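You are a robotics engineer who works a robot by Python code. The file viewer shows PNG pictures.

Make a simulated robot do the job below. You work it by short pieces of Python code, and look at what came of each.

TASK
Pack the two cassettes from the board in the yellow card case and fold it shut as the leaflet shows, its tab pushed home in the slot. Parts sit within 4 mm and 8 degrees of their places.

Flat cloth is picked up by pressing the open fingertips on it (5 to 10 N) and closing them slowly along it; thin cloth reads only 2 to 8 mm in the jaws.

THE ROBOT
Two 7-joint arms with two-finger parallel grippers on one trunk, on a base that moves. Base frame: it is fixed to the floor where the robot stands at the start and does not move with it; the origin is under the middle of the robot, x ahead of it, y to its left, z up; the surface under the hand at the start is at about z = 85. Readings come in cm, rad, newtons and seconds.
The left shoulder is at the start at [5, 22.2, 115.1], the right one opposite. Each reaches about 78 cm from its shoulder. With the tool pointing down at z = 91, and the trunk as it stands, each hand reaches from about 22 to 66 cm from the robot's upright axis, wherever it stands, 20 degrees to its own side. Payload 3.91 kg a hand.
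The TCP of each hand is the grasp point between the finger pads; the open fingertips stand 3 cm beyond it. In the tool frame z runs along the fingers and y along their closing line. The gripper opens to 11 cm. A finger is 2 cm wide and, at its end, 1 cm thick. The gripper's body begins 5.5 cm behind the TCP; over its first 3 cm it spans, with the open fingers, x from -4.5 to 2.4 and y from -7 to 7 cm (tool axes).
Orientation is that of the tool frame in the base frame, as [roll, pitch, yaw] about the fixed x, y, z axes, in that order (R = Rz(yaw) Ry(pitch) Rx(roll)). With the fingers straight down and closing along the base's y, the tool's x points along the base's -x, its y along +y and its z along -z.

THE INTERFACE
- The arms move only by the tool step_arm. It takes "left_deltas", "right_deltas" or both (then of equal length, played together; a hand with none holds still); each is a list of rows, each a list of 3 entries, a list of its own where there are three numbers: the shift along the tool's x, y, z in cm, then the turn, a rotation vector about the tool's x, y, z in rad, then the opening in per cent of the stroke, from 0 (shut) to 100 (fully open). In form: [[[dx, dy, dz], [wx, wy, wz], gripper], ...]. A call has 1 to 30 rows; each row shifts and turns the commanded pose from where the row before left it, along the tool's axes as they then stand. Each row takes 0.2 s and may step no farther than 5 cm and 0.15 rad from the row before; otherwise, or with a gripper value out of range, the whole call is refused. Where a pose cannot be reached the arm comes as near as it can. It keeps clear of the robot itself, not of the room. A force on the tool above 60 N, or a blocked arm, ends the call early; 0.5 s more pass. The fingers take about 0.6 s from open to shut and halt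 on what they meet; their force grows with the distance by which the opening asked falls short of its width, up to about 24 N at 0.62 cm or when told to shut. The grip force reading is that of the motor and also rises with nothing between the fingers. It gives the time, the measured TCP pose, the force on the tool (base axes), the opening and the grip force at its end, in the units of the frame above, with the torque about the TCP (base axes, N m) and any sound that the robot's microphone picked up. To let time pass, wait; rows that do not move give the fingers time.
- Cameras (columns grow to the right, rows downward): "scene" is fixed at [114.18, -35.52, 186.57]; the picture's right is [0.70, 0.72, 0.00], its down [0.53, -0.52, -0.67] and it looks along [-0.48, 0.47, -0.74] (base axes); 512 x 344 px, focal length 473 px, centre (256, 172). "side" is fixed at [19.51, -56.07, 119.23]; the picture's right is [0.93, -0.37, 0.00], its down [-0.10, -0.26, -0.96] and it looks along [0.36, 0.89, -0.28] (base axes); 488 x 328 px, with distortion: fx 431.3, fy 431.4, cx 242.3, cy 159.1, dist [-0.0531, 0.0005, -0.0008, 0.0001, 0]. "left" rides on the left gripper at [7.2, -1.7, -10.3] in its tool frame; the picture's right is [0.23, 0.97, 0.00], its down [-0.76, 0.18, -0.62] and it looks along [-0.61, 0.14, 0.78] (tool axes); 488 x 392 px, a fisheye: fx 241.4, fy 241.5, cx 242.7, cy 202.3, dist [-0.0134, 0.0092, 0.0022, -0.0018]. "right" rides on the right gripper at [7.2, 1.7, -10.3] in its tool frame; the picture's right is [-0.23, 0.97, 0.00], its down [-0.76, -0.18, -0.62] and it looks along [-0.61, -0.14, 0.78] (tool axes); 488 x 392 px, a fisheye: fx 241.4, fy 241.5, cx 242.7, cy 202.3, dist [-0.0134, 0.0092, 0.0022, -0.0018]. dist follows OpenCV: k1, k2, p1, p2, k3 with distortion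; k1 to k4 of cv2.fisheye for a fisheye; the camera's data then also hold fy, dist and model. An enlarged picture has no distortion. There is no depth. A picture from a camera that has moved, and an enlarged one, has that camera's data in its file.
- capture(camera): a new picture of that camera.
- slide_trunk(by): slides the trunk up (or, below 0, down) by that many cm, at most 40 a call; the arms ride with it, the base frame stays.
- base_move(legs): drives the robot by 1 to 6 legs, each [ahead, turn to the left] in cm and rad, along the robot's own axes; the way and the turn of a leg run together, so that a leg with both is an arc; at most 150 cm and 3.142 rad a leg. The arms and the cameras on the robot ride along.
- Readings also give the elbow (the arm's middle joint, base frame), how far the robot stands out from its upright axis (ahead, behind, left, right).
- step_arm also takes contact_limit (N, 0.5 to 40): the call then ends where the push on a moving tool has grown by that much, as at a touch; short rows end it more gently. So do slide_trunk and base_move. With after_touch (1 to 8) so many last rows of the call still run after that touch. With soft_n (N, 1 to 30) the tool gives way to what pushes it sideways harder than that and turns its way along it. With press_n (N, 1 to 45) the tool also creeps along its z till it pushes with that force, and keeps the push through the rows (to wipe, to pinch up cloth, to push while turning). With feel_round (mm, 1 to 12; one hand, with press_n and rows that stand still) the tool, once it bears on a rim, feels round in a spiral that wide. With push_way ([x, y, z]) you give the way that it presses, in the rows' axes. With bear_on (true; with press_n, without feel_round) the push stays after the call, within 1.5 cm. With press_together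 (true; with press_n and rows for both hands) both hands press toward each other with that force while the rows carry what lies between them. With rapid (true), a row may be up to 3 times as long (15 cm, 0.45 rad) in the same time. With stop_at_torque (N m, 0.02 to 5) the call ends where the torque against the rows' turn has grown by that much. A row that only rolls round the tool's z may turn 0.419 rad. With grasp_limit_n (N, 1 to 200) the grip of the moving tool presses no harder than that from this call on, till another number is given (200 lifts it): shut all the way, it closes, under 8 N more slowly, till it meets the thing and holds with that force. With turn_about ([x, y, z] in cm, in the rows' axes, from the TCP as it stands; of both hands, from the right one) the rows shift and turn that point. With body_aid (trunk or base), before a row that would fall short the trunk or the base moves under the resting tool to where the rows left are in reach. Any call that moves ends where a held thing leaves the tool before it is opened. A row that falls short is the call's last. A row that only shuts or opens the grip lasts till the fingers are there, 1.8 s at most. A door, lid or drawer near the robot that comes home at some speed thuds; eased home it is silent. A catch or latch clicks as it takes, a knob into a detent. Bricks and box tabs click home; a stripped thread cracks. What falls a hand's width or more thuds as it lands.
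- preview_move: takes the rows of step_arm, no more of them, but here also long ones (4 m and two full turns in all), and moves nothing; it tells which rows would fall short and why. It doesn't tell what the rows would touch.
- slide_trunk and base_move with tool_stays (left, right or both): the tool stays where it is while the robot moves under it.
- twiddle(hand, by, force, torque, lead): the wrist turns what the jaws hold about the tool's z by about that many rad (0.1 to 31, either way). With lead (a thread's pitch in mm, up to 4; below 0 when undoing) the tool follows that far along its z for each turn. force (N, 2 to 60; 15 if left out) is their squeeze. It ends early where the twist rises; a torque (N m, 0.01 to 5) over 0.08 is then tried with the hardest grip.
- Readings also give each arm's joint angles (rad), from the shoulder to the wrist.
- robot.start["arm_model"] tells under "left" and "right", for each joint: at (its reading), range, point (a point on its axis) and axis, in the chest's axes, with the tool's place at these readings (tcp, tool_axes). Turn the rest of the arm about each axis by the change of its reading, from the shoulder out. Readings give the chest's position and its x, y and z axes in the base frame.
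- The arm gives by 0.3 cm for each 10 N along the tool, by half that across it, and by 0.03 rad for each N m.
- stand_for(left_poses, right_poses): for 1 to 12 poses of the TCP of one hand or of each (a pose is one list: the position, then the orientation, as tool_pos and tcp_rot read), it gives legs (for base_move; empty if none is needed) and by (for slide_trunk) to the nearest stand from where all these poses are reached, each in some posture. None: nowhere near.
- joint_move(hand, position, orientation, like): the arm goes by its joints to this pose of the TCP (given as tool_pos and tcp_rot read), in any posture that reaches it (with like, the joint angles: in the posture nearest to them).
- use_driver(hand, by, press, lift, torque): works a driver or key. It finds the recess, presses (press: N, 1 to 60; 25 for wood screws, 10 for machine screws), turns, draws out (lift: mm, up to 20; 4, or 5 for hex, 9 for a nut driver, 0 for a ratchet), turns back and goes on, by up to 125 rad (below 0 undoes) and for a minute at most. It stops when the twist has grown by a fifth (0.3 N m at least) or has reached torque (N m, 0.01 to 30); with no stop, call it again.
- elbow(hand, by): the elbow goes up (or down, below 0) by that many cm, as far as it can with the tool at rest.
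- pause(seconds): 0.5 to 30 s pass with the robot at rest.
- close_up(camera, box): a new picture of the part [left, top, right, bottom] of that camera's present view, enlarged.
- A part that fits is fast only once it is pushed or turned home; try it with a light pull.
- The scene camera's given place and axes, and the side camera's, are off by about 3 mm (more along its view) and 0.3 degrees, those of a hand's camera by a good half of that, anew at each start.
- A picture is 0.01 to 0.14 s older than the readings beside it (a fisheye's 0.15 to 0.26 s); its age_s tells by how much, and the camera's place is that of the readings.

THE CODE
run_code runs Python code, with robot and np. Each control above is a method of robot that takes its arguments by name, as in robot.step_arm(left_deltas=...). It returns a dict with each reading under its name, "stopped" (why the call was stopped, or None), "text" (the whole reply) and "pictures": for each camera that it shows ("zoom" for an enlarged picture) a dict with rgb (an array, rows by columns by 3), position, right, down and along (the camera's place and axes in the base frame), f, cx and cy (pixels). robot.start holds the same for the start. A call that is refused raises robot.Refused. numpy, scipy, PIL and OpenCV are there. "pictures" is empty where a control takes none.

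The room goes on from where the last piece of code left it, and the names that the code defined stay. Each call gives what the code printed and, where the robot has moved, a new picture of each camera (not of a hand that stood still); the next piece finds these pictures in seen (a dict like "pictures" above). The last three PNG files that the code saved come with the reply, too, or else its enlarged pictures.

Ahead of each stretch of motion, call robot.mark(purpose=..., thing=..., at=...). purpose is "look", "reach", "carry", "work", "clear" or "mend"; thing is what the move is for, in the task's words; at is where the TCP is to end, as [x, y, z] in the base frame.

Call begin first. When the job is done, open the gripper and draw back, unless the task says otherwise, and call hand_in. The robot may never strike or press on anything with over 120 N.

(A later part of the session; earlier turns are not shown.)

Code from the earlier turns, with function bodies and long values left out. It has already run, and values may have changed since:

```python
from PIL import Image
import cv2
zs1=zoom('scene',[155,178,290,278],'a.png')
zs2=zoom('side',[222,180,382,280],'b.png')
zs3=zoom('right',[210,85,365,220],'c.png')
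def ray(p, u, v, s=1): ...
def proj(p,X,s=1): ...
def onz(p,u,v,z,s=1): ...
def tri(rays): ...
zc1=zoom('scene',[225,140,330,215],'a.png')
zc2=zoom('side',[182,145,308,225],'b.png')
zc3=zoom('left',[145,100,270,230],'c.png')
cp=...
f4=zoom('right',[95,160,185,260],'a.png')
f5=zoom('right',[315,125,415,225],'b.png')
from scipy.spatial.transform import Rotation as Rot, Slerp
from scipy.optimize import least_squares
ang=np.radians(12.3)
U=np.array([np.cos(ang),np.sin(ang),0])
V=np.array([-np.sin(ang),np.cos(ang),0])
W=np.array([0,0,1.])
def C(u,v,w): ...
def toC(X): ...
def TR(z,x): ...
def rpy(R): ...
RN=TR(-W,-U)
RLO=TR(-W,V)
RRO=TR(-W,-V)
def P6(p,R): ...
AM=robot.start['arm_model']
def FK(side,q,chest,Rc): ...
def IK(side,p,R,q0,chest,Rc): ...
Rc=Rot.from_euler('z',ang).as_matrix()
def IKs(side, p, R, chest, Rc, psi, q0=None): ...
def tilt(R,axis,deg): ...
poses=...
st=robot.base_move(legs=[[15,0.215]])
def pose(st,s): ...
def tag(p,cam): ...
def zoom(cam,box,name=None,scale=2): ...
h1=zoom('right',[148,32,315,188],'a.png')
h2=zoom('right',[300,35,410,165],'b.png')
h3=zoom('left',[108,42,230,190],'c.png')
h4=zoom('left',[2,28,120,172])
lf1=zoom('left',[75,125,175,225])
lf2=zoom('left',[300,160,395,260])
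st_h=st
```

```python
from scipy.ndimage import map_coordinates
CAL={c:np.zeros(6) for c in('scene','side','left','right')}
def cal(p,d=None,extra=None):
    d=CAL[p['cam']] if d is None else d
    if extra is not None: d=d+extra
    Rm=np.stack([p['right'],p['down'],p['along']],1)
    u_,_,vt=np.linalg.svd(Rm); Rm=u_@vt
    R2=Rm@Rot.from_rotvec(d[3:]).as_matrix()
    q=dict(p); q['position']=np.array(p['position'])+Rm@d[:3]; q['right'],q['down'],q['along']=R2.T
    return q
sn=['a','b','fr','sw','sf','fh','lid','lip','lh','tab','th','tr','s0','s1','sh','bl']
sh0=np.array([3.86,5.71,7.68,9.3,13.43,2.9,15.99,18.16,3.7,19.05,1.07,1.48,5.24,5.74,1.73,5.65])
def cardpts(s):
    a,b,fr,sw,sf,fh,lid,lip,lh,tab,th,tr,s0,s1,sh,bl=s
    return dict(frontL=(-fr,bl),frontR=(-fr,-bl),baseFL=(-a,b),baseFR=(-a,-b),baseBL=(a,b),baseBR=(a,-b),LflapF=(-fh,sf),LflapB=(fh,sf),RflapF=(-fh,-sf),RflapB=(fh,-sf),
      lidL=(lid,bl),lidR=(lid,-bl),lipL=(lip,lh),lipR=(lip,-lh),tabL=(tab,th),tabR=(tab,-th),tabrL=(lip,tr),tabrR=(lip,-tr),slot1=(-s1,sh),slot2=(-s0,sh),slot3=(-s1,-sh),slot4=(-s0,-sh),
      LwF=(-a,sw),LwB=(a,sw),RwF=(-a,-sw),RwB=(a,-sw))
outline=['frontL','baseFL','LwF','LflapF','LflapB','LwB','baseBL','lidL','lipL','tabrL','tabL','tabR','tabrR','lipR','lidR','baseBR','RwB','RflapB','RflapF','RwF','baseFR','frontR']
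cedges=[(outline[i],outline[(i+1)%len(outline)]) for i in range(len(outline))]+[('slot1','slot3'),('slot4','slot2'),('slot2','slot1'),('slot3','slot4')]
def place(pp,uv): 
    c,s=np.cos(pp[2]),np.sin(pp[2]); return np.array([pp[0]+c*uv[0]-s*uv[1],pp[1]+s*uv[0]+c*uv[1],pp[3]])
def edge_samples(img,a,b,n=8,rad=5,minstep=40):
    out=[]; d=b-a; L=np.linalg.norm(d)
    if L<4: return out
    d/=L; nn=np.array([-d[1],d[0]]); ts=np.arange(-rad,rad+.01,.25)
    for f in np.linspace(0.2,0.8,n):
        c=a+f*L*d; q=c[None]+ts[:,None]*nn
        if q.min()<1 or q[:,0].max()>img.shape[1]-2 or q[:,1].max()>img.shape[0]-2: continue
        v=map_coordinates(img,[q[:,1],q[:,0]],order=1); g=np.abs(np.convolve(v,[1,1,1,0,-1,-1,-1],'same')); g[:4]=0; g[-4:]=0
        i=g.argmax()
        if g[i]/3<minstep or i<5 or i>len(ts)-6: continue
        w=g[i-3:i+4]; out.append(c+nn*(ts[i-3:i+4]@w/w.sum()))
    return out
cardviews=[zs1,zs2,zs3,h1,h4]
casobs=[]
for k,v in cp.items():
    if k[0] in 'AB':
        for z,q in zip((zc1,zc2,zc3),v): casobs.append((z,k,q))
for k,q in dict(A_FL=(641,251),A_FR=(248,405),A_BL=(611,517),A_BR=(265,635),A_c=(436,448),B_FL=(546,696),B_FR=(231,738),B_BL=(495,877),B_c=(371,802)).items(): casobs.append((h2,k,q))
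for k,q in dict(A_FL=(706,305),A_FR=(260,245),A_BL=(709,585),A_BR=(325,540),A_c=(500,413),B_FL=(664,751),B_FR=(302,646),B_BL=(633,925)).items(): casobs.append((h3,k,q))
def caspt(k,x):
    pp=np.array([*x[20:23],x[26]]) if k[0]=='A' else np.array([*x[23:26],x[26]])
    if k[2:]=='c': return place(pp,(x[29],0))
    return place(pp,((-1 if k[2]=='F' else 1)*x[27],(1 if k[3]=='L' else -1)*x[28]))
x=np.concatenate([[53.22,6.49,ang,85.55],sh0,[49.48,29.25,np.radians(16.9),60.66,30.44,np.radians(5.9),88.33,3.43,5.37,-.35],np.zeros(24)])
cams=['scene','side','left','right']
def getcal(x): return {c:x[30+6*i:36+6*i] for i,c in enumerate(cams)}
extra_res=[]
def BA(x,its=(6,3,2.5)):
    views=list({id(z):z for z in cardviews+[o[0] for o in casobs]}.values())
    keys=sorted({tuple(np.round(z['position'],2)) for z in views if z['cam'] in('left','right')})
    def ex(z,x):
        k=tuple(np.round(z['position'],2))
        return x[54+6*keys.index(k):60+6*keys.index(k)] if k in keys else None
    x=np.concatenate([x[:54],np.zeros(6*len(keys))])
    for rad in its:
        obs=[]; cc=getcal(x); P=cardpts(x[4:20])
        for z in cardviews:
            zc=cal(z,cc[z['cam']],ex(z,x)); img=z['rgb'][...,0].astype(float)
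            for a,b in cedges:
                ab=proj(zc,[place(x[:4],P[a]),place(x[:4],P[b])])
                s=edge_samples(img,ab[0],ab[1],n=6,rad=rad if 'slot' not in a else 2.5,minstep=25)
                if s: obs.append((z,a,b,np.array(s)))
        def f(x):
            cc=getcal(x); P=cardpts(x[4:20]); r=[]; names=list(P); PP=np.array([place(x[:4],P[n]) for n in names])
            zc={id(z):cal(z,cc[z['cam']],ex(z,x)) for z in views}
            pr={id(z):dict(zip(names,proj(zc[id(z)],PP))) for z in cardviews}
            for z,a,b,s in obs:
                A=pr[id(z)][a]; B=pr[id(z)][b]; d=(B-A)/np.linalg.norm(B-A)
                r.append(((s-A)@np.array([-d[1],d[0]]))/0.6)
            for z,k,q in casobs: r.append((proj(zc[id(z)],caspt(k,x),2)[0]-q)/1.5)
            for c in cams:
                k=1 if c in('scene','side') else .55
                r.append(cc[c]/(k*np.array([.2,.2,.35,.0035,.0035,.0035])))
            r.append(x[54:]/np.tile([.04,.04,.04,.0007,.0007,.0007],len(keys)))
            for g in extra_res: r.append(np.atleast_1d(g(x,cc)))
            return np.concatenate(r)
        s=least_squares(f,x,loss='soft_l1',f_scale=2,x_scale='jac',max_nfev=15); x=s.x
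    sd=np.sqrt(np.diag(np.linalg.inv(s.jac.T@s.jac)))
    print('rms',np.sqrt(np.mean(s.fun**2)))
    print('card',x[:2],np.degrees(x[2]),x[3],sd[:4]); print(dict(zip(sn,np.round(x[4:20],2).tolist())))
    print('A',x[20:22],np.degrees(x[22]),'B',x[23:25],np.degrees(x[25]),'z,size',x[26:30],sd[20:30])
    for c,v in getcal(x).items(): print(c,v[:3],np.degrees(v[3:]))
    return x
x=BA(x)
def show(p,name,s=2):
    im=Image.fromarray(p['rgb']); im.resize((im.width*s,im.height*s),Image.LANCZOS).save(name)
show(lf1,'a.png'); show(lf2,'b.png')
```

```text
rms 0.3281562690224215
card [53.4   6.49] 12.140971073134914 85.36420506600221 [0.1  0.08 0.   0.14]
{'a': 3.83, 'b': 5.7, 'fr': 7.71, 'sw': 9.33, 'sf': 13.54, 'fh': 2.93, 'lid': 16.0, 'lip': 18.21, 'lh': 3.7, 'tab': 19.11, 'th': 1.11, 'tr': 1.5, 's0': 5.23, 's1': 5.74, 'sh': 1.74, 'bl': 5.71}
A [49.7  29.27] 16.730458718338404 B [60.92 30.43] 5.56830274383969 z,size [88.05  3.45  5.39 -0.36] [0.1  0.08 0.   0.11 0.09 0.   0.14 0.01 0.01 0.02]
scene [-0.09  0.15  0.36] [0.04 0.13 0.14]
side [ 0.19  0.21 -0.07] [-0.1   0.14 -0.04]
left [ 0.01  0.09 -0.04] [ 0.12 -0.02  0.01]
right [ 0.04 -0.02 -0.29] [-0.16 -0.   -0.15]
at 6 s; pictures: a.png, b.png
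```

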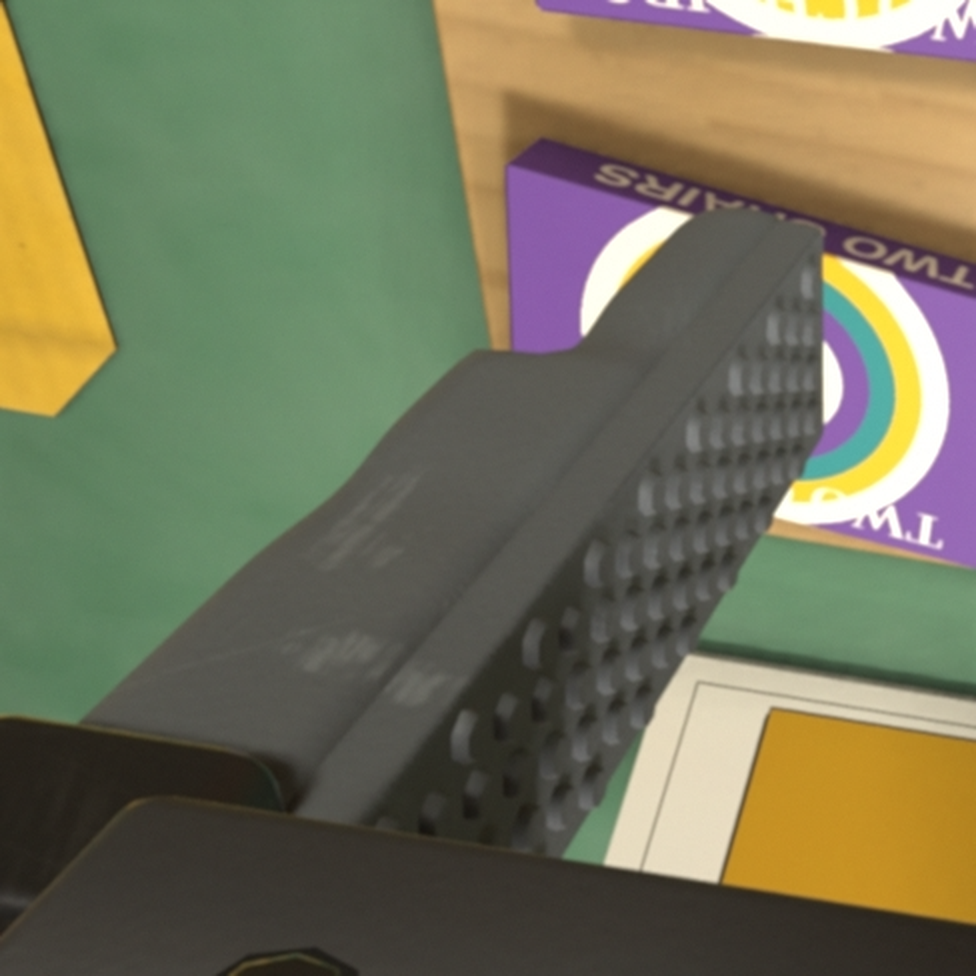

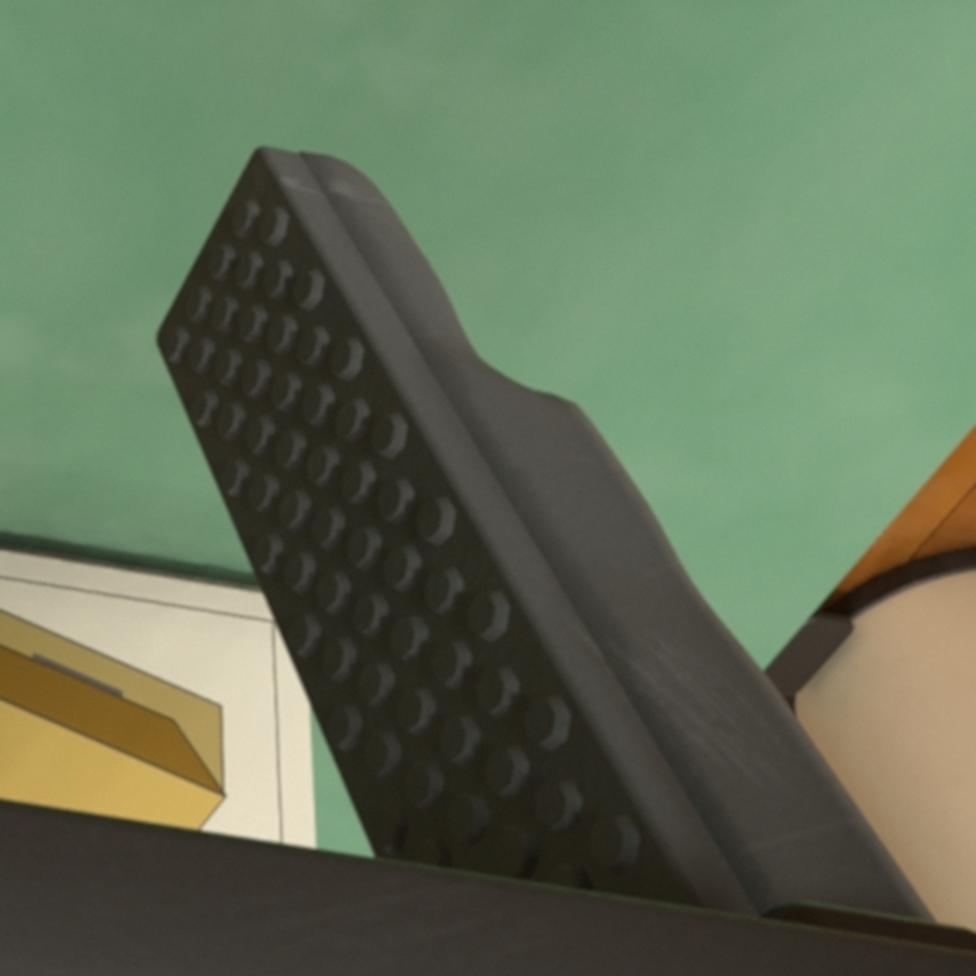

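```python
CAL.update(getcal(x))
def intool(p,q,st,s,zt=3.0):
    o,d=ray(cal(p),*q,2); P,R=pose(st,s); o=R.T@(o-P); d=R.T@d
    return o+d*(zt-o[2])/d[2]
fobs=[(lf1,(822,222),st_h,'left',(1,-1)),(lf1,(823,440),st_h,'left',(-1,-1)),(lf2,(258,140),st_h,'left',(1,1)),(lf2,(154,337),st_h,'left',(-1,1)),
 (f4,(709,138),robot.start,'right',(1,-1)),(f4,(815,340),robot.start,'right',(-1,-1)),(f5,(98,248),robot.start,'right',(1,1)),(f5,(98,458),robot.start,'right',(-1,1))]
for p,q,s_,s,_ in fobs: print(s,intool(p,q,s_,s))
def chestof(st): return np.array(st['chest position']),np.array(st['chest axes']).T
chest,Rc=chestof(st)
ang=x[2]; U=np.array([np.cos(ang),np.sin(ang),0]); V=np.array([-np.sin(ang),np.cos(ang),0]); O=np.array([x[0],x[1],x[3]-0.13])
RN=TR(-W,-U); RLO=TR(-W,V); RRO=TR(-W,-V)
for psi in (70,90,105):
    print(IKs('right',C(0,-17,14),RRO,chest,Rc,np.radians(psi),np.array([1.2,.5,-1.4,1.6,1.3,-1.5,0])))
    print(IKs('left',np.array([49.7,29.27,97]),tilt(RLO,W,4.6),chest,Rc,np.radians(psi),np.array([1.2,.5,-1.4,1.6,1.3,-1.5,0])))
```

```text
left [ 0.9  -5.64  3.  ]
left [-1.18 -5.64  3.  ]
left [0.88 5.7  3.  ]
left [-1.13  5.72  3.  ]
right [ 0.78 -5.73  3.  ]
right [-1.24 -5.75  3.  ]
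right [0.83 5.65 3.  ]
right [-1.29  5.65  3.  ]
(array([ 1.25,  0.77, -1.06,  1.9 ,  1.44, -1.91, -0.55]), np.float64(3.785700353557552e-14), np.float64(0.10173942695046789), array([ 45.98, -35.17, 109.03]))
(array([ 1.17,  0.83, -1.04,  1.92,  1.39, -1.87, -0.47]), np.float64(3.0999868322850033e-14), np.float64(0.13478836272222727), array([ 29.27,  47.94, 107.79]))
(array([ 1.65,  0.84, -1.56,  1.9 ,  1.64, -1.62, -0.54]), np.float64(2.088443557315596e-13), np.float64(0.3895308876022361), array([ 45.72, -36.65, 116.76]))
(array([ 1.59,  0.91, -1.57,  1.92,  1.59, -1.58, -0.44]), np.float64(7.809161925215433e-13), np.float64(0.4236003856611421), array([ 28.89,  49.28, 115.59]))
(array([ 1.95,  0.81, -1.94,  1.9 ,  1.79, -1.4 , -0.57]), np.float64(4.259752395792961e-11), np.float64(0.6034324023371518), array([ 45.05, -36.03, 122.6 ]))
(array([ 1.92,  0.86, -1.98,  1.92,  1.74, -1.37, -0.46]), np.float64(3.3790261090710217e-10), np.float64(0.5864766767069549), array([ 28.87,  48.49, 121.5 ]))
at 6 s; pictures: none, as the robot has not moved
```

```python
def L(a): return [float(round(b,4)) for b in a]
qn=np.array([1.2,.5,-1.4,1.6,1.3,-1.5,0])
pR=C(0,-17,14)
q=IKs('right',pR,RRO,chest,Rc,np.radians(102),qn)[0]
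robot.mark(purpose="reach",thing="right side wall of the card case",at=L(pR))
st=robot.joint_move(hand='right',position=L(pR),orientation=L(rpy(RRO)),like=L(q))
print(st['text'])
RA=tilt(RLO,W,np.degrees(x[22]-ang)); pA=np.array([x[20],x[21],97])
q=IKs('left',pA,RA,chest,Rc,np.radians(88),qn)[0]
if not st['stopped']:
    robot.mark(purpose="reach",thing="first cassette",at=L([x[20],x[21],89.7]))
    st=robot.joint_move(hand='left',position=L(pA),orientation=L(rpy(RA)),like=L(q))
    print(st['text'])
```

```text
time: 10.7
left_tool_pos: [46.01, 40.75, 111.38]
left_tcp_rot: [-3.14, -0.001, -2.962]
left_force: [0.3, 0.8, 0.1]
left_moment: [0.04, 0.0, 0.0]
left_finger_gap: 10.99
left_finger_force: 0.2
left_joint angles: [-0.412, 2.218, 0.548, 1.785, 2.154, -1.491, 0.499]
left_elbow: [18.43, 48.19, 131.64]
right_tool_pos: [56.89, -10.16, 99.28]
right_tcp_rot: [3.14, 0.001, -1.359]
right_force: [-0.3, 1.2, 0.6]
right_moment: [0.0, -0.01, -0.01]
right_finger_gap: 11.05
right_finger_force: 0.0
right_joint angles: [1.84, 0.833, -1.798, 1.906, 1.735, -1.489, -0.557]
right_elbow: [45.63, -36.53, 120.22]
trunk travel left (down, up): [-39.3, 9.0]
robot x, y, heading: [12.22, 0.95, 0.173]
stands out: [48.9, 29.3, 52.7, 49.5]
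chest position: [12.27, 1.15, 115.13]
chest axes: [[0.984, 0.178, 0.0], [-0.178, 0.984, 0.0], [0.0, 0.0, 1.0]]
stops so far: 1
time: 14.9
left_tool_pos: [49.63, 29.28, 97.03]
left_tcp_rot: [-3.141, 0.002, 1.866]
left_force: [-0.5, -0.2, 0.4]
left_moment: [-0.03, 0.0, -0.01]
left_finger_gap: 10.99
left_finger_force: 0.0
left_joint angles: [1.56, 0.908, -1.51, 1.923, 1.583, -1.621, -0.44]
left_elbow: [29.13, 48.85, 114.48]
right_tool_pos: [57.04, -10.17, 99.25]
right_tcp_rot: [-3.141, 0.001, -1.359]
right_force: [0.2, 0.5, -1.3]
right_moment: [-0.01, 0.01, -0.01]
right_finger_gap: 11.05
right_finger_force: 0.0
right_joint angles: [1.852, 0.831, -1.798, 1.904, 1.745, -1.494, -0.559]
right_elbow: [45.4, -36.14, 120.17]
trunk travel left (down, up): [-39.3, 9.0]
robot x, y, heading: [12.22, 0.95, 0.173]
stands out: [48.9, 29.3, 50.7, 49.4]
chest position: [12.39, 1.17, 114.6]
chest axes: [[0.984, 0.178, 0.0002], [-0.178, 0.984, -0.0001], [-0.0002, 0.0001, 1.0]]
stops so far: 1
at 15 s; pictures: scene, right, left, side
```

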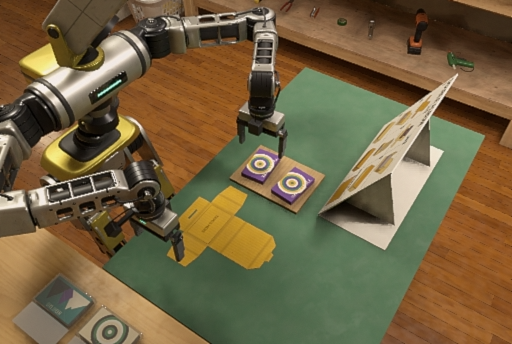

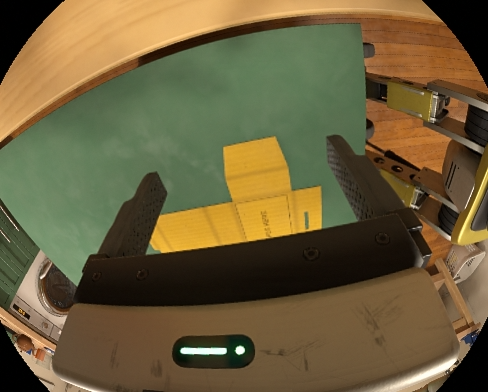

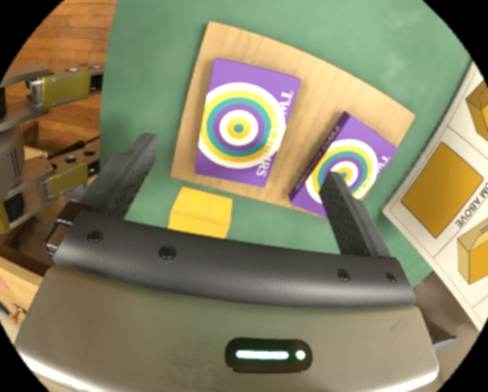

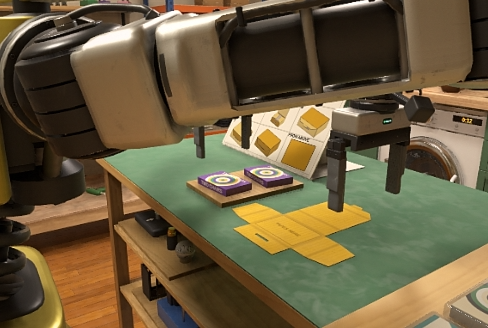

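```python
i1=zoom('left',[180,45,315,200],'a.png')
i2=zoom('right',[165,125,330,225],'b.png')
i3=zoom('side',[318,150,412,215],'c.png')
st_i=st
for k in ('A_FL','A_FR','A_BL','A_BR','A_c'): print(k,proj(cal(i1),caspt(k,x),2))
P,R=pose(st,'right')
for sx in(1,-1):
  for sy in(1,-1):
    print(sx,sy,proj(cal(i3),[P+R@[sx,sy*5.52,3],P+R@[sx,sy*6.52,3]],2).ravel())
```

```text
A_FL [[295.99 140.  ]]
A_FR [[207.68 832.74]]
A_BL [[790.4  277.55]]
A_BR [[569.12 903.74]]
A_c [[436.22 588.85]]
1 1 [271.81 636.55 218.33 653.57]
1 -1 [801.54 467.96 844.63 454.24]
-1 1 [162.01 587.65 108.98 603.75]
-1 -1 [688.78 427.7  731.75 414.65]
at 15 s; pictures: a.png, b.png, c.png
```

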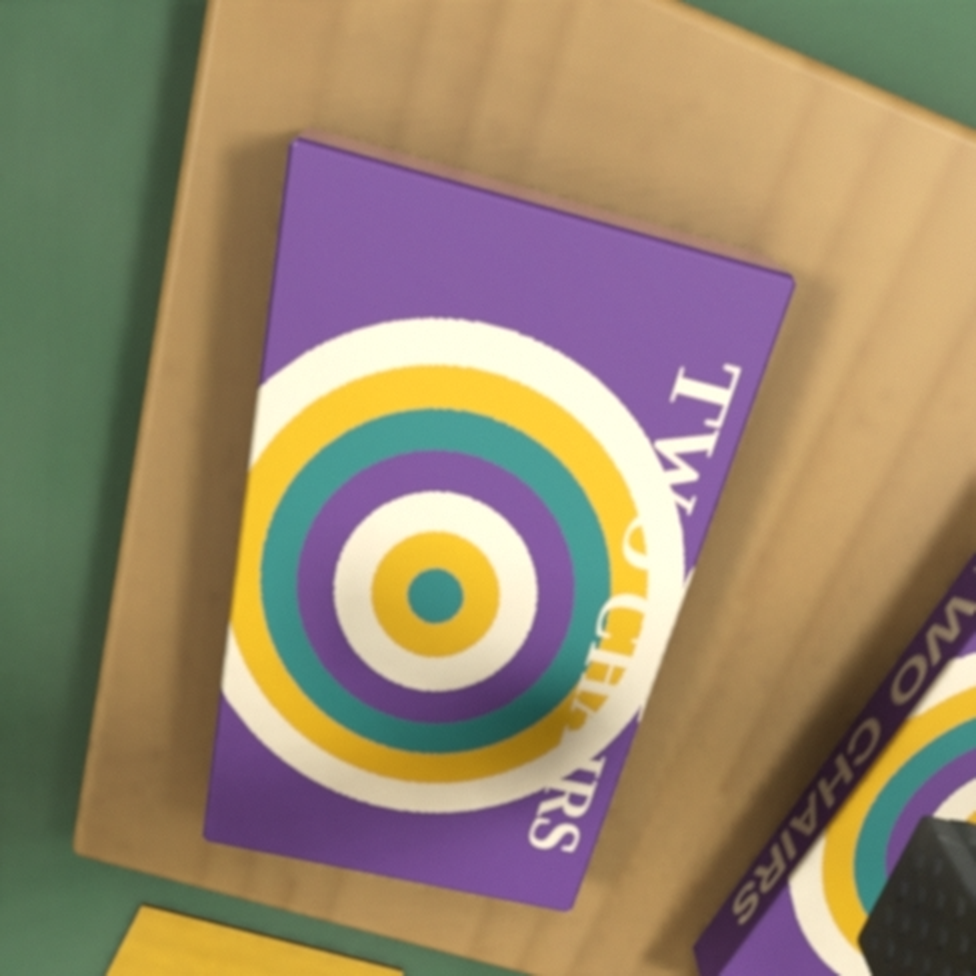

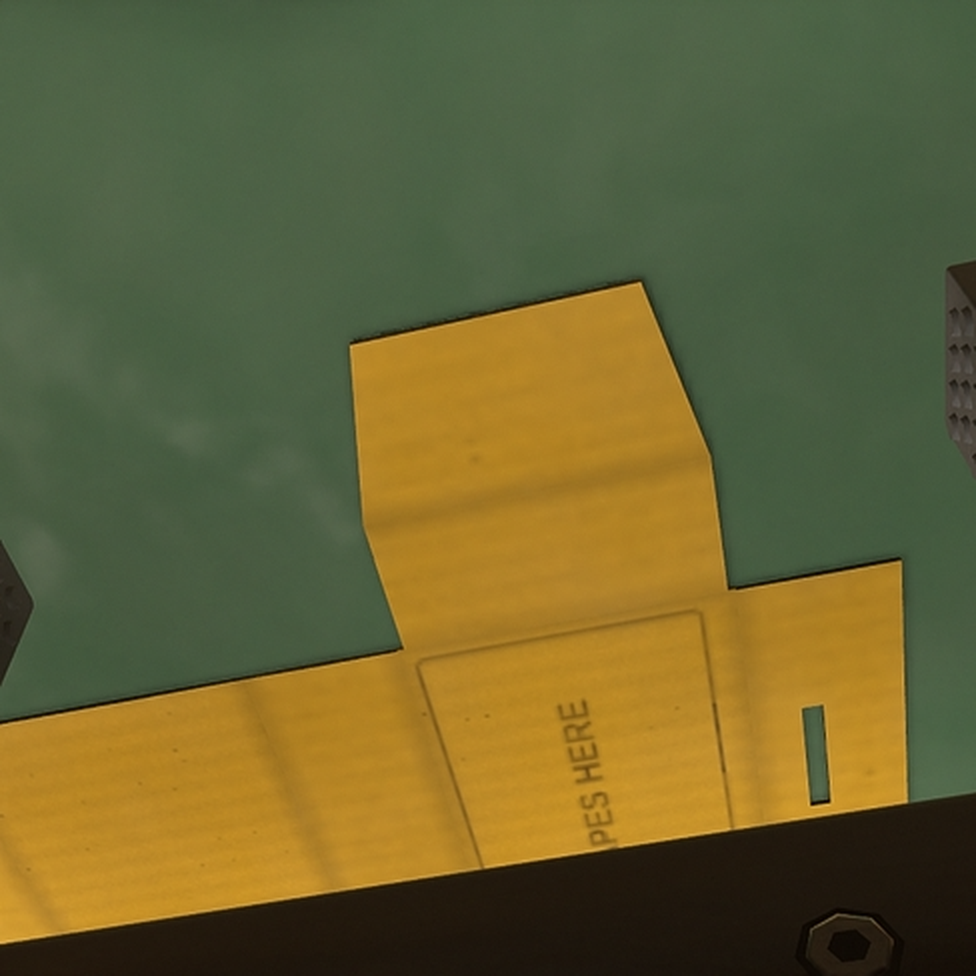

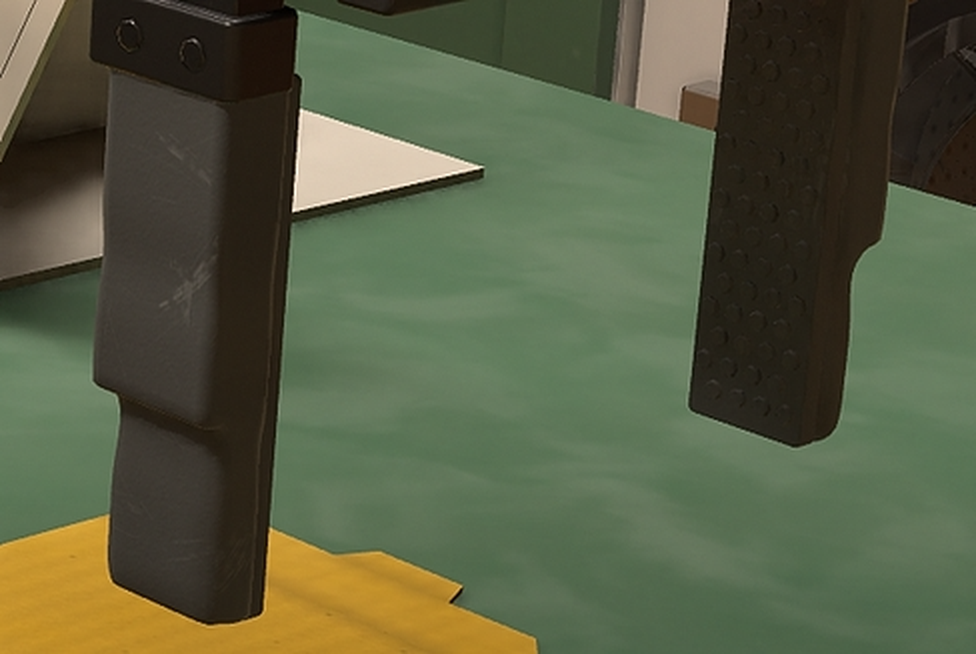

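```python
for k,q in dict(A_FL=(291,141),A_FR=(204,838),A_BL=(796,280),A_BR=(570,912),A_c=(436,596)).items(): casobs.append((i1,k,q))
fobs+= [(i3,(797,450),st_i,'right',(1,-1)),(i3,(687,410),st_i,'right',(-1,-1)),(i3,(262,617),st_i,'right',(1,1))]
cobs=[(i2,k,q) for k,q in dict(RflapB=(350,346),RflapF=(642,282),baseFR=(729,590),baseBR=(403,652),frontR=(902,560),slot3=(823,707),slot4=(802,710)).items()]
FT=[2.73,0.08]
def fres(x,cc,ft=None):
    ft=FT if ft is None else ft
    r=[]
    for p,q,s_,s,(sx,sy) in fobs:
        P,R=pose(s_,s)
        if p['cam']==s:   # use the picture's own pose, free of reading noise
            pass
        r.append((proj(cal(p,cc[p['cam']]),P+R@[sx*1.0,sy*(5.5+ft[1]),ft[0]],2)[0]-q)/5)
    return np.concatenate(r)
def cres(x,cc):
    P=cardpts(x[4:20])
    return np.concatenate([(proj(cal(p,cc[p['cam']]),place(x[:4],P[k]),2)[0]-q)/2 for p,k,q in cobs])
extra_res[:]=[fres,cres]
for it in range(2):
    x=BA(x,its=(3,))
    FT[:]=least_squares(lambda ft:fres(x,getcal(x),ft),FT).x; print(FT,fres(x,getcal(x)))
CAL.update(getcal(x))
ang=x[2]; U=np.array([np.cos(ang),np.sin(ang),0]); V=np.array([-np.sin(ang),np.cos(ang),0]); O=np.array([x[0],x[1],x[3]-0.13])
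RN=TR(-W,-U); RLO=TR(-W,V); RRO=TR(-W,-V)
# rectified card picture
def rect(p,w,ur,vr,res=40):
    uu,vv=np.meshgrid(np.arange(*ur,1/res),np.arange(*vr,1/res)[::-1])
    X=O+uu[...,None]*U+vv[...,None]*V+w*W; q=proj(cal(p),X.reshape(-1,3)).reshape(*uu.shape,2).astype(np.float32)
    return cv2.remap(p['rgb'],q[...,0],q[...,1],cv2.INTER_CUBIC),uu,vv
im,uu,vv=rect(h1,0.13,(-9,20),(-14,14))
from scipy.signal import find_peaks
from scipy.ndimage import gaussian_filter1d
pr=im[(np.abs(vv[:,0])>3.5)&(np.abs(vv[:,0])<5),:,0].astype(float).mean(0)
print('dark lines u',uu[0][find_peaks(-gaussian_filter1d(pr,1.5),prominence=6)[0]])
pr=im[:,(np.abs(uu[0])>1)&(np.abs(uu[0])<2.7),0].astype(float).mean(1)
print('dark lines v',vv[:,0][find_peaks(-gaussian_filter1d(pr,1.5),prominence=6)[0]])
for k,v in {'A_FRb':[(180,334),(343,417)],'A_BRb':[(378,412),(539,362)],'bd_FRb':[(73,368),(309,503)]}.items():
    print(k,tri([ray(cal(z),*q,s=2) for z,q in zip((zc1,zc2),v)]))
```

```text
rms 0.39097705335275895
card [53.43  6.5 ] 12.182731002218713 85.40501543100532 [0.02 0.02 0.   0.03]
{'a': 3.83, 'b': 5.7, 'fr': 7.71, 'sw': 9.35, 'sf': 13.53, 'fh': 2.93, 'lid': 16.01, 'lip': 18.21, 'lh': 3.71, 'tab': 19.11, 'th': 1.11, 'tr': 1.5, 's0': 5.23, 's1': 5.74, 'sh': 1.74, 'bl': 5.71}
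A [49.71 29.27] 16.770633463224996 B [60.93 30.44] 5.6230201106882145 z,size [88.1   3.45  5.39 -0.36] [0.03 0.03 0.   0.03 0.03 0.   0.04 0.01 0.01 0.01]
scene [-0.01  0.13  0.31] [0.04 0.1  0.11]
side [ 0.28  0.18 -0.08] [-0.09  0.09 -0.04]
left [ 0.01  0.08 -0.02] [ 0.1  -0.02 -0.03]
right [ 0.03 -0.08 -0.3 ] [-0.19  0.05 -0.16]
[np.float64(2.713466631826561), np.float64(0.05695010173903587)] [-0.25  0.56 -0.17 -0.24  0.34  0.44 -0.34  0.98 -0.53 -0.4   0.19  0.05 -0.47  0.79 -0.51 -0.67  1.1   0.45  0.53  0.47  1.15  0.69]
rms 0.38995542030646735
card [53.44  6.5 ] 12.182814233529246 85.40831545146824 [0.02 0.02 0.   0.03]
{'a': 3.83, 'b': 5.7, 'fr': 7.7, 'sw': 9.33, 'sf': 13.53, 'fh': 2.93, 'lid': 16.0, 'lip': 18.2, 'lh': 3.7, 'tab': 19.1, 'th': 1.11, 'tr': 1.5, 's0': 5.23, 's1': 5.74, 'sh': 1.74, 'bl': 5.7}
A [49.72 29.26] 16.771302736421152 B [60.93 30.43] 5.624074546809814 z,size [88.1   3.45  5.39 -0.36] [0.03 0.03 0.   0.03 0.03 0.   0.04 0.01 0.01 0.01]
scene [-0.03  0.16  0.38] [0.05 0.11 0.11]
side [ 0.3   0.18 -0.03] [-0.09  0.08 -0.04]
left [0.01 0.09 0.01] [ 0.11 -0.03 -0.04]
right [ 0.03 -0.08 -0.28] [-0.2   0.04 -0.17]
[np.float64(2.7035661556347477), np.float64(0.044253252888703305)] [-0.23  0.43 -0.16 -0.26  0.45  0.35 -0.29  1.   -0.5  -0.49  0.26  0.04 -0.44  0.73 -0.48 -0.64  1.06  0.39  0.48  0.4   1.27  0.58]
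dark lines u [-7.82 -4.   -3.17  3.63  7.8  15.95]
dark lines v [ 9.33  5.33 -5.32 -5.65 -9.27]
A_FRb (array([48.02, 23.07, 86.51]), [np.float64(0.04743769680344243), np.float64(0.047437696803446984)])
A_BRb (array([54.58, 25.13, 86.55]), [np.float64(0.02311894075588354), np.float64(0.023118940755859956)])
bd_FRb (array([46.05, 20.37, 85.4 ]), [np.float64(0.00040893062628487623), np.float64(0.00040893062629832733)])
at 15 s; pictures: none, as the robot has not moved
```

```python
TZ=2.71
CMD={'right':[pR.copy(),Rot.from_euler('xyz',[np.pi,0,-1.359]).as_matrix(),100.],'left':[pA.copy(),RA.copy(),100.]}
def dense(side,wps,blend=2.0,start=None):
    s0=start or CMD[side]; Wp=[list(s0)]
    for w in wps:
        w=list(w)+[None]*(3-len(w))
        Wp.append([np.array(w[0],float) if w[0] is not None else Wp[-1][0], w[1] if w[1] is not None else Wp[-1][1], w[2] if w[2] is not None else Wp[-1][2]])
    R0=Wp[0][1]
    Z=np.array([np.concatenate([w[0],15*Rot.from_matrix(w[1]@R0.T).as_rotvec(),[w[2]*0.03]]) for w in Wp])
    out=[Z[0]]
    for i in range(1,len(Z)-1):
        b=blend[i-1] if np.ndim(blend) else blend
        a,c=Z[i-1]-Z[i],Z[i+1]-Z[i]; la,lc=np.linalg.norm(a)+1e-9,np.linalg.norm(c)+1e-9
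        A=Z[i]+a/la*min(b,la*.5); B=Z[i]+c/lc*min(b,lc*.5)
        for t in np.linspace(0,1,9): out.append((1-t)**2*A+2*t*(1-t)*Z[i]+t*t*B)
    out.append(Z[-1]); out=np.array(out)
    s=np.concatenate([[0],np.cumsum(np.linalg.norm(np.diff(out,axis=0),axis=1)+1e-9)])
    return out,s,R0
def sample(D,n,ease=True):
    out,s,R0=D; t=np.arange(1,n+1)/n
    if ease: t=0.25*t+0.75*(3*t*t-2*t**3)
    Z=np.stack([np.interp(t*s[-1],s,out[:,j]) for j in range(7)],1)
    return [[z[:3],Rot.from_rotvec(z[3:6]/15).as_matrix()@R0,float(np.clip(z[6]/0.03,0,100))] for z in Z]
def rows(side,ps):
    p,R,g=CMD[side]; r=[]
    for q,S_,h in ps:
        r.append([[float(a) for a in R.T@(q-p)],[float(a) for a in Rot.from_matrix(R.T@S_).as_rotvec()],float(round(h,2))]); p,R=q,S_
    return r
def tip(st,s):
    P,R=pose(st,s); return toC(P+TZ*R[:,2])
def rep(st):
    for s in('left','right'):
        P,R=pose(st,s)
        print(f"  {s[0].upper()} tip",tip(st,s),'err',toC(P)-toC(CMD[s][0]),'rot',np.degrees(np.stack([U,V,W])@Rot.from_matrix(R@CMD[s][1].T).as_rotvec()),'F',np.stack([U,V,W])@np.array(st[s+'_force']),'gap',st[s+'_finger_gap'],'gf',st[s+'_finger_force'])
    known=('time','left_','right_','trunk','robot x','stands','chest','stops so')
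    print('  t',st['time'],[l for l in st['text'].split('\n') if not l.startswith(known)])
def play(left=None,right=None,quiet=False,**kw):
    global st
    ps={k:v for k,v in(('left',left),('right',right)) if v}
    n=len(next(iter(ps.values())))
    for i in range(0,n,30):
        st=robot.step_arm(**{k+'_deltas':rows(k,v[i:i+30]) for k,v in ps.items()},**kw)
        for k,v in ps.items(): CMD[k]=list(v[i:i+30][-1])
        if not quiet or st['stopped']: rep(st)
        if st['stopped'] or 'press_n' in kw or 'soft_n' in kw:
            for k in ps: CMD[k][0]=pose(st,k)[0]
            if st['stopped']:
                for k in ps: CMD[k][1]=pose(st,k)[1]
                return False
    return True
def plan(left=None,right=None,v=12,n=None,blend=2.0,ease=True,hold=0):
    D={k:dense(k,w,blend[k] if isinstance(blend,dict) else blend) for k,w in(('left',left),('right',right)) if w}
    if n is None:
        n=max(2,int(np.ceil(max(d[1][-1] for d in D.values())/v/0.2)))
        while any(np.linalg.norm(r[1])>0.145 or np.linalg.norm(r[0])>4.9 for k,d in D.items() for r in rows(k,sample(d,n,ease))): n+=1
    out={k:sample(d,n,ease) for k,d in D.items()}
    return {k:o+[o[-1]]*hold for k,o in out.items()}
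def go(left=None,right=None,v=12,n=None,blend=2.0,ease=True,hold=0,**kw):
    return play(**plan(left,right,v,n,blend,ease,hold),**kw)
def prev(ps):
    n=len(next(iter(ps.values()))); idx=np.unique(np.linspace(0,n-1,min(n,30)).round().astype(int))
    print('preview:',robot.preview_move(**{k+'_deltas':rows(k,[v[i] for i in idx]) for k,v in ps.items()})['text'])
def grip(side,g,**kw): 
    return play(**{side:[[CMD[side][0],CMD[side][1],g]]},**kw)
RA=tilt(RLO,W,np.degrees(x[22]-ang)); gA=np.array([x[20],x[21],89.58])
robot.mark(purpose="reach",thing="first cassette",at=L(gA))
go(left=[(gA+[0,0,3.5],RA,80),(gA,RA,80)],v=7)
grip('left',0,grasp_limit_n=12)
print(st['text'])
```

```text
L tip [ 1.04 23.11  1.68] err [-0.12  0.09  0.09] rot [-0.06  0.09  0.03] F [-0.93  0.92 -0.8 ] gap 8.81 gf 0.0
  R tip [ -0.04 -17.08  11.22] err [ 0.02 -0.08 -0.02] rot [0.06 0.09 0.  ] F [-0.62 -0.48 -0.3 ] gap 11.05 gf 0.1
  t 16.5 ["left joints allow a turn about the tool's z of: [2.443, -3.491]"]
  L tip [ 1.04 23.1   1.67] err [-0.12  0.08  0.08] rot [-0.06  0.09  0.03] F [ 0.2  -0.04  0.3 ] gap 6.94 gf 11.3
  R tip [ -0.03 -17.09  11.22] err [ 0.03 -0.09 -0.02] rot [0.06 0.09 0.  ] F [-0.54  0.32  0.2 ] gap 11.05 gf 0.0
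  t 17.8 ["left joints allow a turn about the tool's z of: [2.443, -3.491]"]
time: 17.8
left_tool_pos: [49.58, 29.31, 89.66]
left_tcp_rot: [-3.14, 0.001, 1.864]
left_force: [0.2, 0.0, 0.3]
left_mean force: [-0.06, 0.33, -0.19]
left_moment: [0.0, -0.03, 0.01]
left_finger_gap: 6.94
left_finger_force: 11.3
left_joint angles: [1.41, 0.901, -1.573, 1.901, 1.436, -1.484, -0.45]
left_elbow: [28.74, 48.94, 111.37]
right_tool_pos: [57.02, -10.21, 99.21]
right_tcp_rot: [3.14, 0.001, -1.359]
right_force: [-0.6, 0.2, 0.2]
right_mean force: [0.19, -0.06, 0.17]
right_moment: [0.01, 0.0, -0.02]
right_finger_gap: 11.05
right_finger_force: 0.0
right_joint angles: [1.852, 0.831, -1.798, 1.904, 1.744, -1.494, -0.559]
right_elbow: [45.4, -36.14, 120.17]
left joints allow a turn about the tool's z of: [2.443, -3.491]
trunk travel left (down, up): [-38.8, 9.5]
robot x, y, heading: [12.22, 0.94, 0.173]
stands out: [48.9, 29.3, 50.4, 49.5]
chest position: [12.41, 1.17, 114.6]
chest axes: [[0.984, 0.178, 0.0], [-0.178, 0.984, 0.0], [0.0, 0.0, 1.0]]
stops so far: 1
at 18 s; pictures: scene, left, side
```

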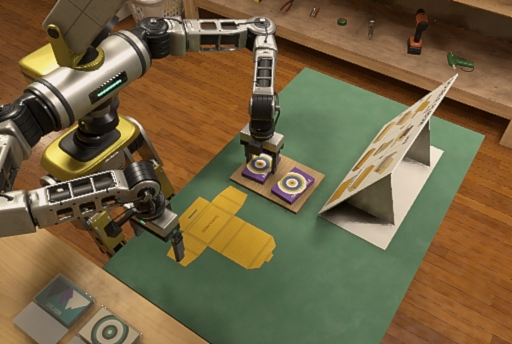

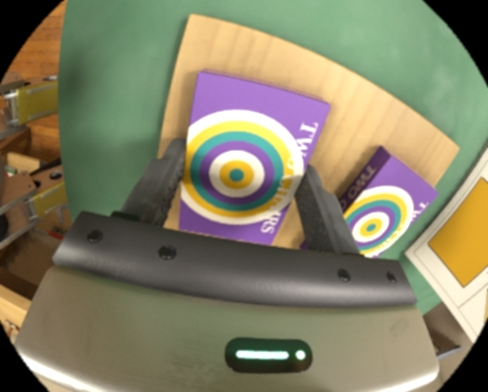

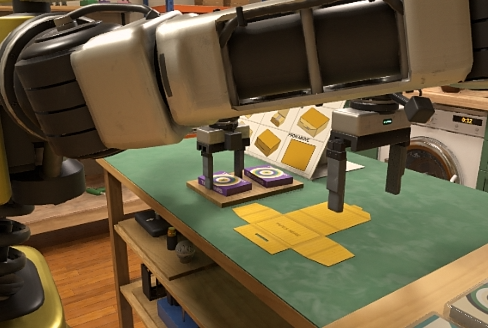

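```python
CMD['left'][0]=CMD['left'][0]+np.array([-0.11,0.04,0.05])
def Cz(u,v,z): p=C(u,v,0); p[2]=z; return p
pl=Cz(0.21,0.07,88.53)
robot.mark(purpose="carry",thing="first cassette",at=L(pl))
ps=plan(left=[(CMD['left'][0]+[0,0,3.2],None),(pl+[0,0,4],RLO),(pl+[0,0,0.6],RLO)],v=11,blend=2.5)
prev(ps); play(**ps)
def drawbox(p,segs,name,s=2,col=(255,0,0)):
    im=cv2.resize(p['rgb'],None,fx=s,fy=s,interpolation=cv2.INTER_CUBIC).copy()
    for sg in segs:
        q=proj(cal(p),sg,s)
        cv2.polylines(im,[np.round(q*16).astype(np.int32)],False,col,1,cv2.LINE_AA,4)
    Image.fromarray(im).save(name)
def around(cam,X,rad,pic=None):
    p=dict(pic or robot.capture(camera=cam)['pictures'][cam]); p['cam']=cam
    c=proj(p,X)[0]; r=p['f']*rad/np.linalg.norm(np.array(X)-p['position'])
    h,w=p['rgb'].shape[:2]; ry=r*h/w if cam in('scene','side') else r
    return zoom(cam,[max(0,c[0]-r),max(0,c[1]-ry),min(w,c[0]+r),min(h,c[1]+ry)])
def rectseg(u,v,z,hu=3.45,hv=5.39): return [Cz(u+a*hu,v+b*hv,z) for a,b in((1,1),(1,-1),(-1,-1),(-1,1),(1,1))]
zt=st['left_tool_pos'][2]-89.65+88.10
j1=around('scene',C(0,0,1),10); j2=around('side',C(0,0,1),8); j3=around('left',C(0,0,2),6)
for p,n in((j1,'a.png'),(j2,'b.png'),(j3,'c.png')): drawbox(p,[rectseg(.23,0,zt)],n)
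```

```text
preview: every row is in reach
  L tip [0.37 0.01 0.86] err [ 0.16 -0.06 -0.28] rot [0.06 0.03 0.09] F [ 0.63  0.07 -0.1 ] gap 6.94 gf 11.4
  R tip [ -0.03 -17.08  11.21] err [ 0.03 -0.08 -0.03] rot [0.06 0.09 0.  ] F [-1.32 -0.43 -0.4 ] gap 11.05 gf 0.2
  t 20.8 ["left joints allow a turn about the tool's z of: [2.793, -3.142]"]
at 21 s; pictures: scene, left, side, a.png, b.png, c.png
```

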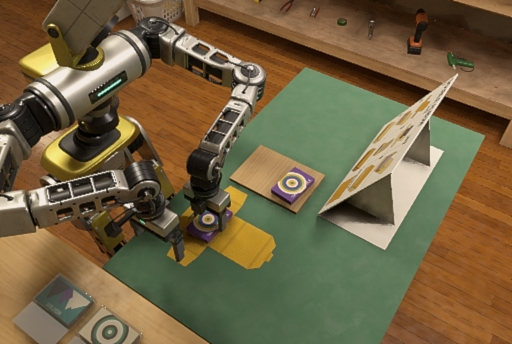

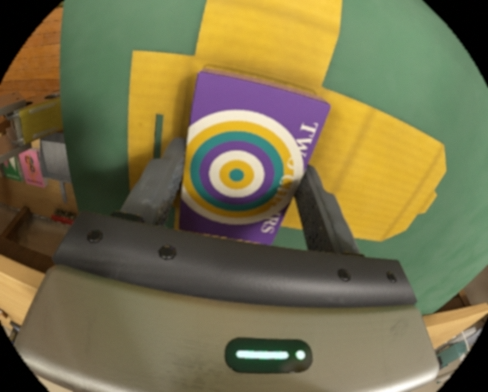

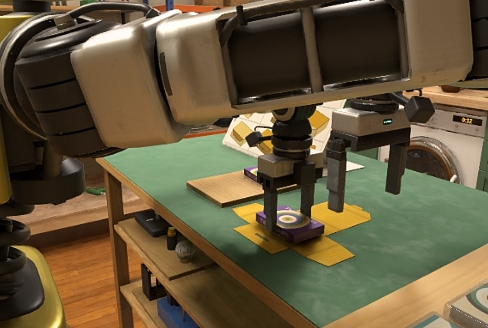

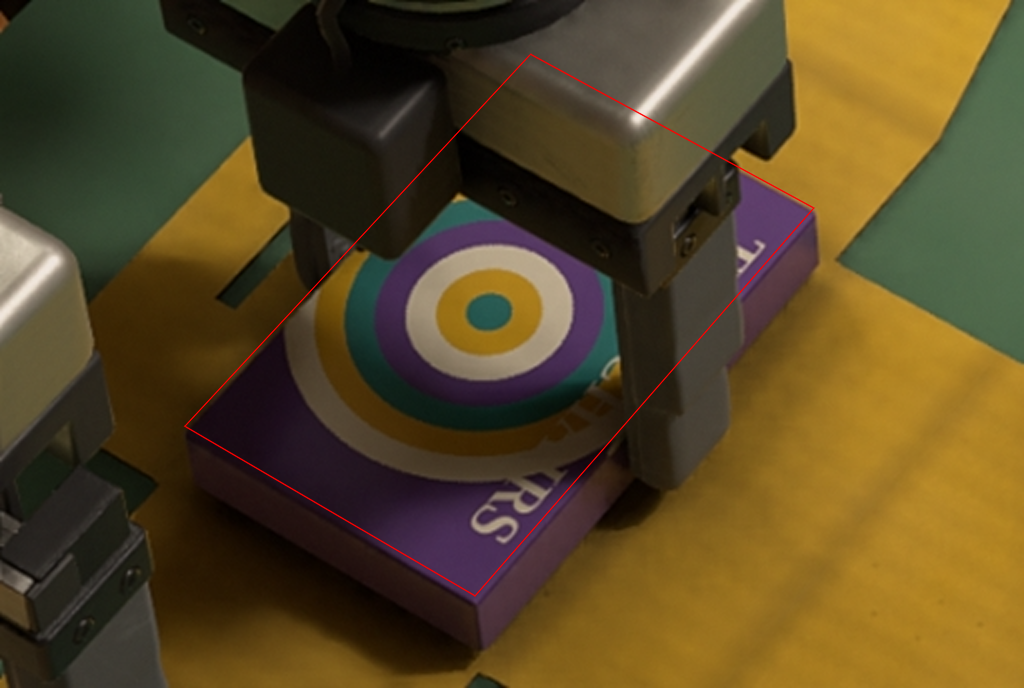

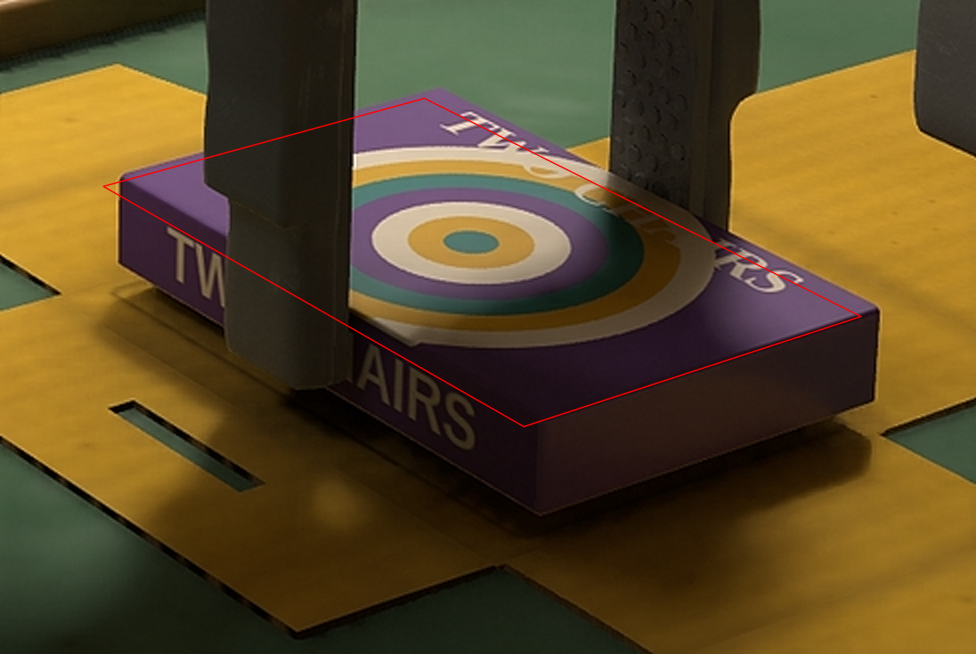

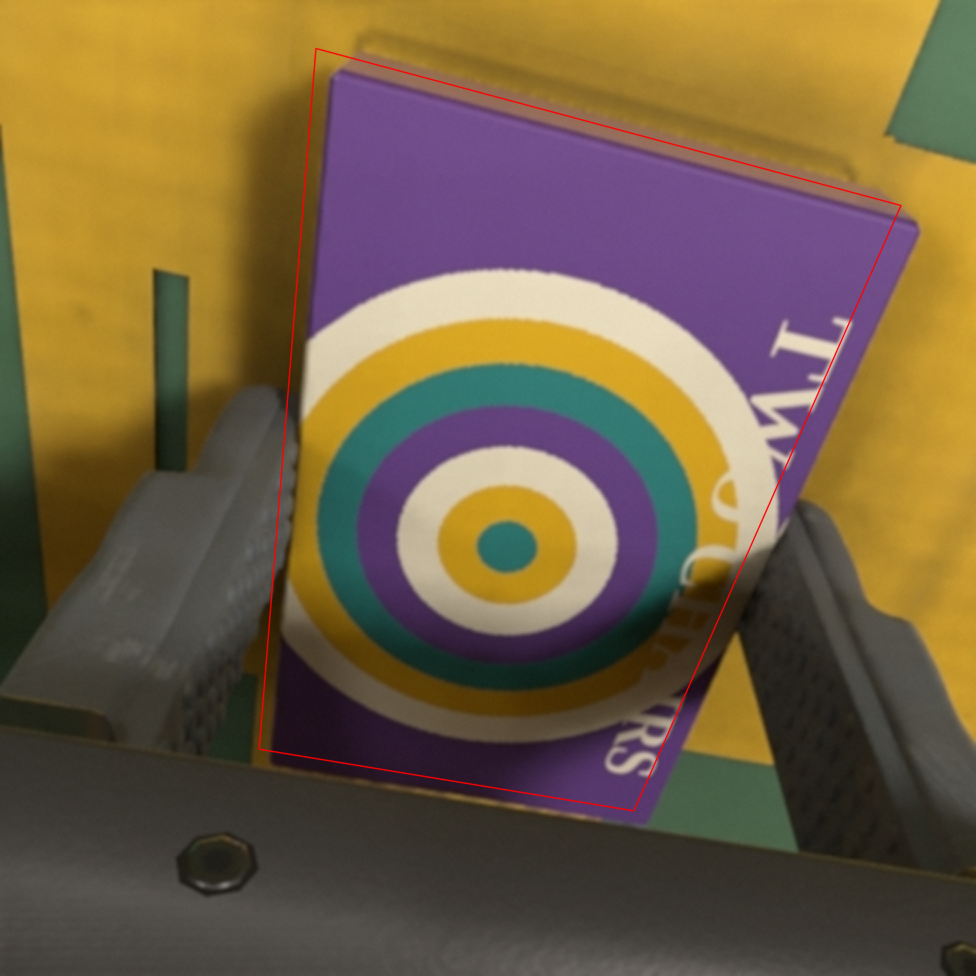

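```python
def T2(*obs):
    X,e=tri([ray(cal(p),*q,s=2) for p,q in obs]); return toC(X),np.round(e,2)
print(T2((j1,(186,432)),(j2,(540,420))),T2((j1,(478,602)),(j2,(879,310))),T2((j1,(817,213)),(j2,(441,89))),T2((j1,(489,312)),(j2,(470,242))),T2((j1,(489,312)),(j2,(470,242)),(j3,(507,547))))
def onw(p,q,w): return toC(onz(cal(p),*q,O[2]+w,2))
print([onw(j3,q,0.13) for q in((884,134),(153,268),(189,276))],onw(j3,(507,547),2.15),onw(j3,(331,76),2.15),onw(j3,(921,229),2.15))
print(st['text'])
```

```text
(array([-3.04, -5.55,  2.14]), array([0., 0.])) (array([ 3.89, -5.55,  2.15]), array([0.02, 0.02])) (array([3.91, 5.21, 2.2 ]), array([0., 0.])) (array([ 0.07, -0.21,  2.25]), array([0.01, 0.01])) (array([ 0.09, -0.19,  2.24]), array([0.03, 0.02, 0.04]))
[array([3.83, 5.86, 0.13]), array([-5.54,  1.91,  0.13]), array([-5.04,  1.92,  0.13])] [ 0.14 -0.24  2.15] [-3.01  5.19  2.15] [3.99 5.22 2.15]
time: 20.8
left_tool_pos: [53.8, 6.59, 88.85]
left_tcp_rot: [-3.141, -0.001, 1.785]
left_force: [0.6, 0.2, -0.1]
left_moment: [0.02, -0.01, -0.04]
left_finger_gap: 6.94
left_finger_force: 11.4
left_joint angles: [1.422, 0.182, -1.607, 1.55, 1.426, -1.508, -0.161]
left_elbow: [41.39, 32.28, 110.11]
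right_tool_pos: [57.02, -10.2, 99.2]
right_tcp_rot: [3.14, 0.001, -1.359]
right_force: [-1.2, -0.7, -0.4]
right_moment: [-0.03, -0.02, 0.0]
right_finger_gap: 11.05
right_finger_force: 0.2
right_joint angles: [1.85, 0.831, -1.798, 1.904, 1.742, -1.492, -0.559]
right_elbow: [45.21, -36.45, 120.22]
left joints allow a turn about the tool's z of: [2.793, -3.142]
trunk travel left (down, up): [-38.8, 9.5]
robot x, y, heading: [12.22, 0.94, 0.173]
stands out: [48.9, 29.3, 31.0, 49.5]
chest position: [12.24, 1.16, 114.7]
chest axes: [[0.984, 0.178, -0.0001], [-0.178, 0.984, 0.0], [0.0001, 0.0, 1.0]]
stops so far: 1
at 21 s; pictures: none, as the robot has not moved
```

```python
r=robot.capture(camera='left'); print(r['text'],r.keys()); print(r['pictures']['left']['position'],j3['position'],seen['left']['position'])
j1=around('scene',C(0,0,1),10); j2=around('side',C(0,0,1),8); j3=around('left',C(0,2,2),8)
P=cardpts(x[4:20])
cardseg=[[C(*P[k],0.13) for k in outline+outline[:1]],[C(*P[k],0.13) for k in('slot1','slot2','slot4','slot3','slot1')]]
for p,n in((j1,'a.png'),(j2,'b.png'),(j3,'c.png')): drawbox(p,cardseg+[rectseg(.44,-.18,O[2]+2.2)],n)
```

```text
taken dict_keys(['stopped', 'text', 'taken', 'pictures'])
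[50.7  13.29 99.45] [50.7  13.29 99.45] [50.7  13.29 99.45]
at 21 s; pictures: a.png, b.png, c.png
```

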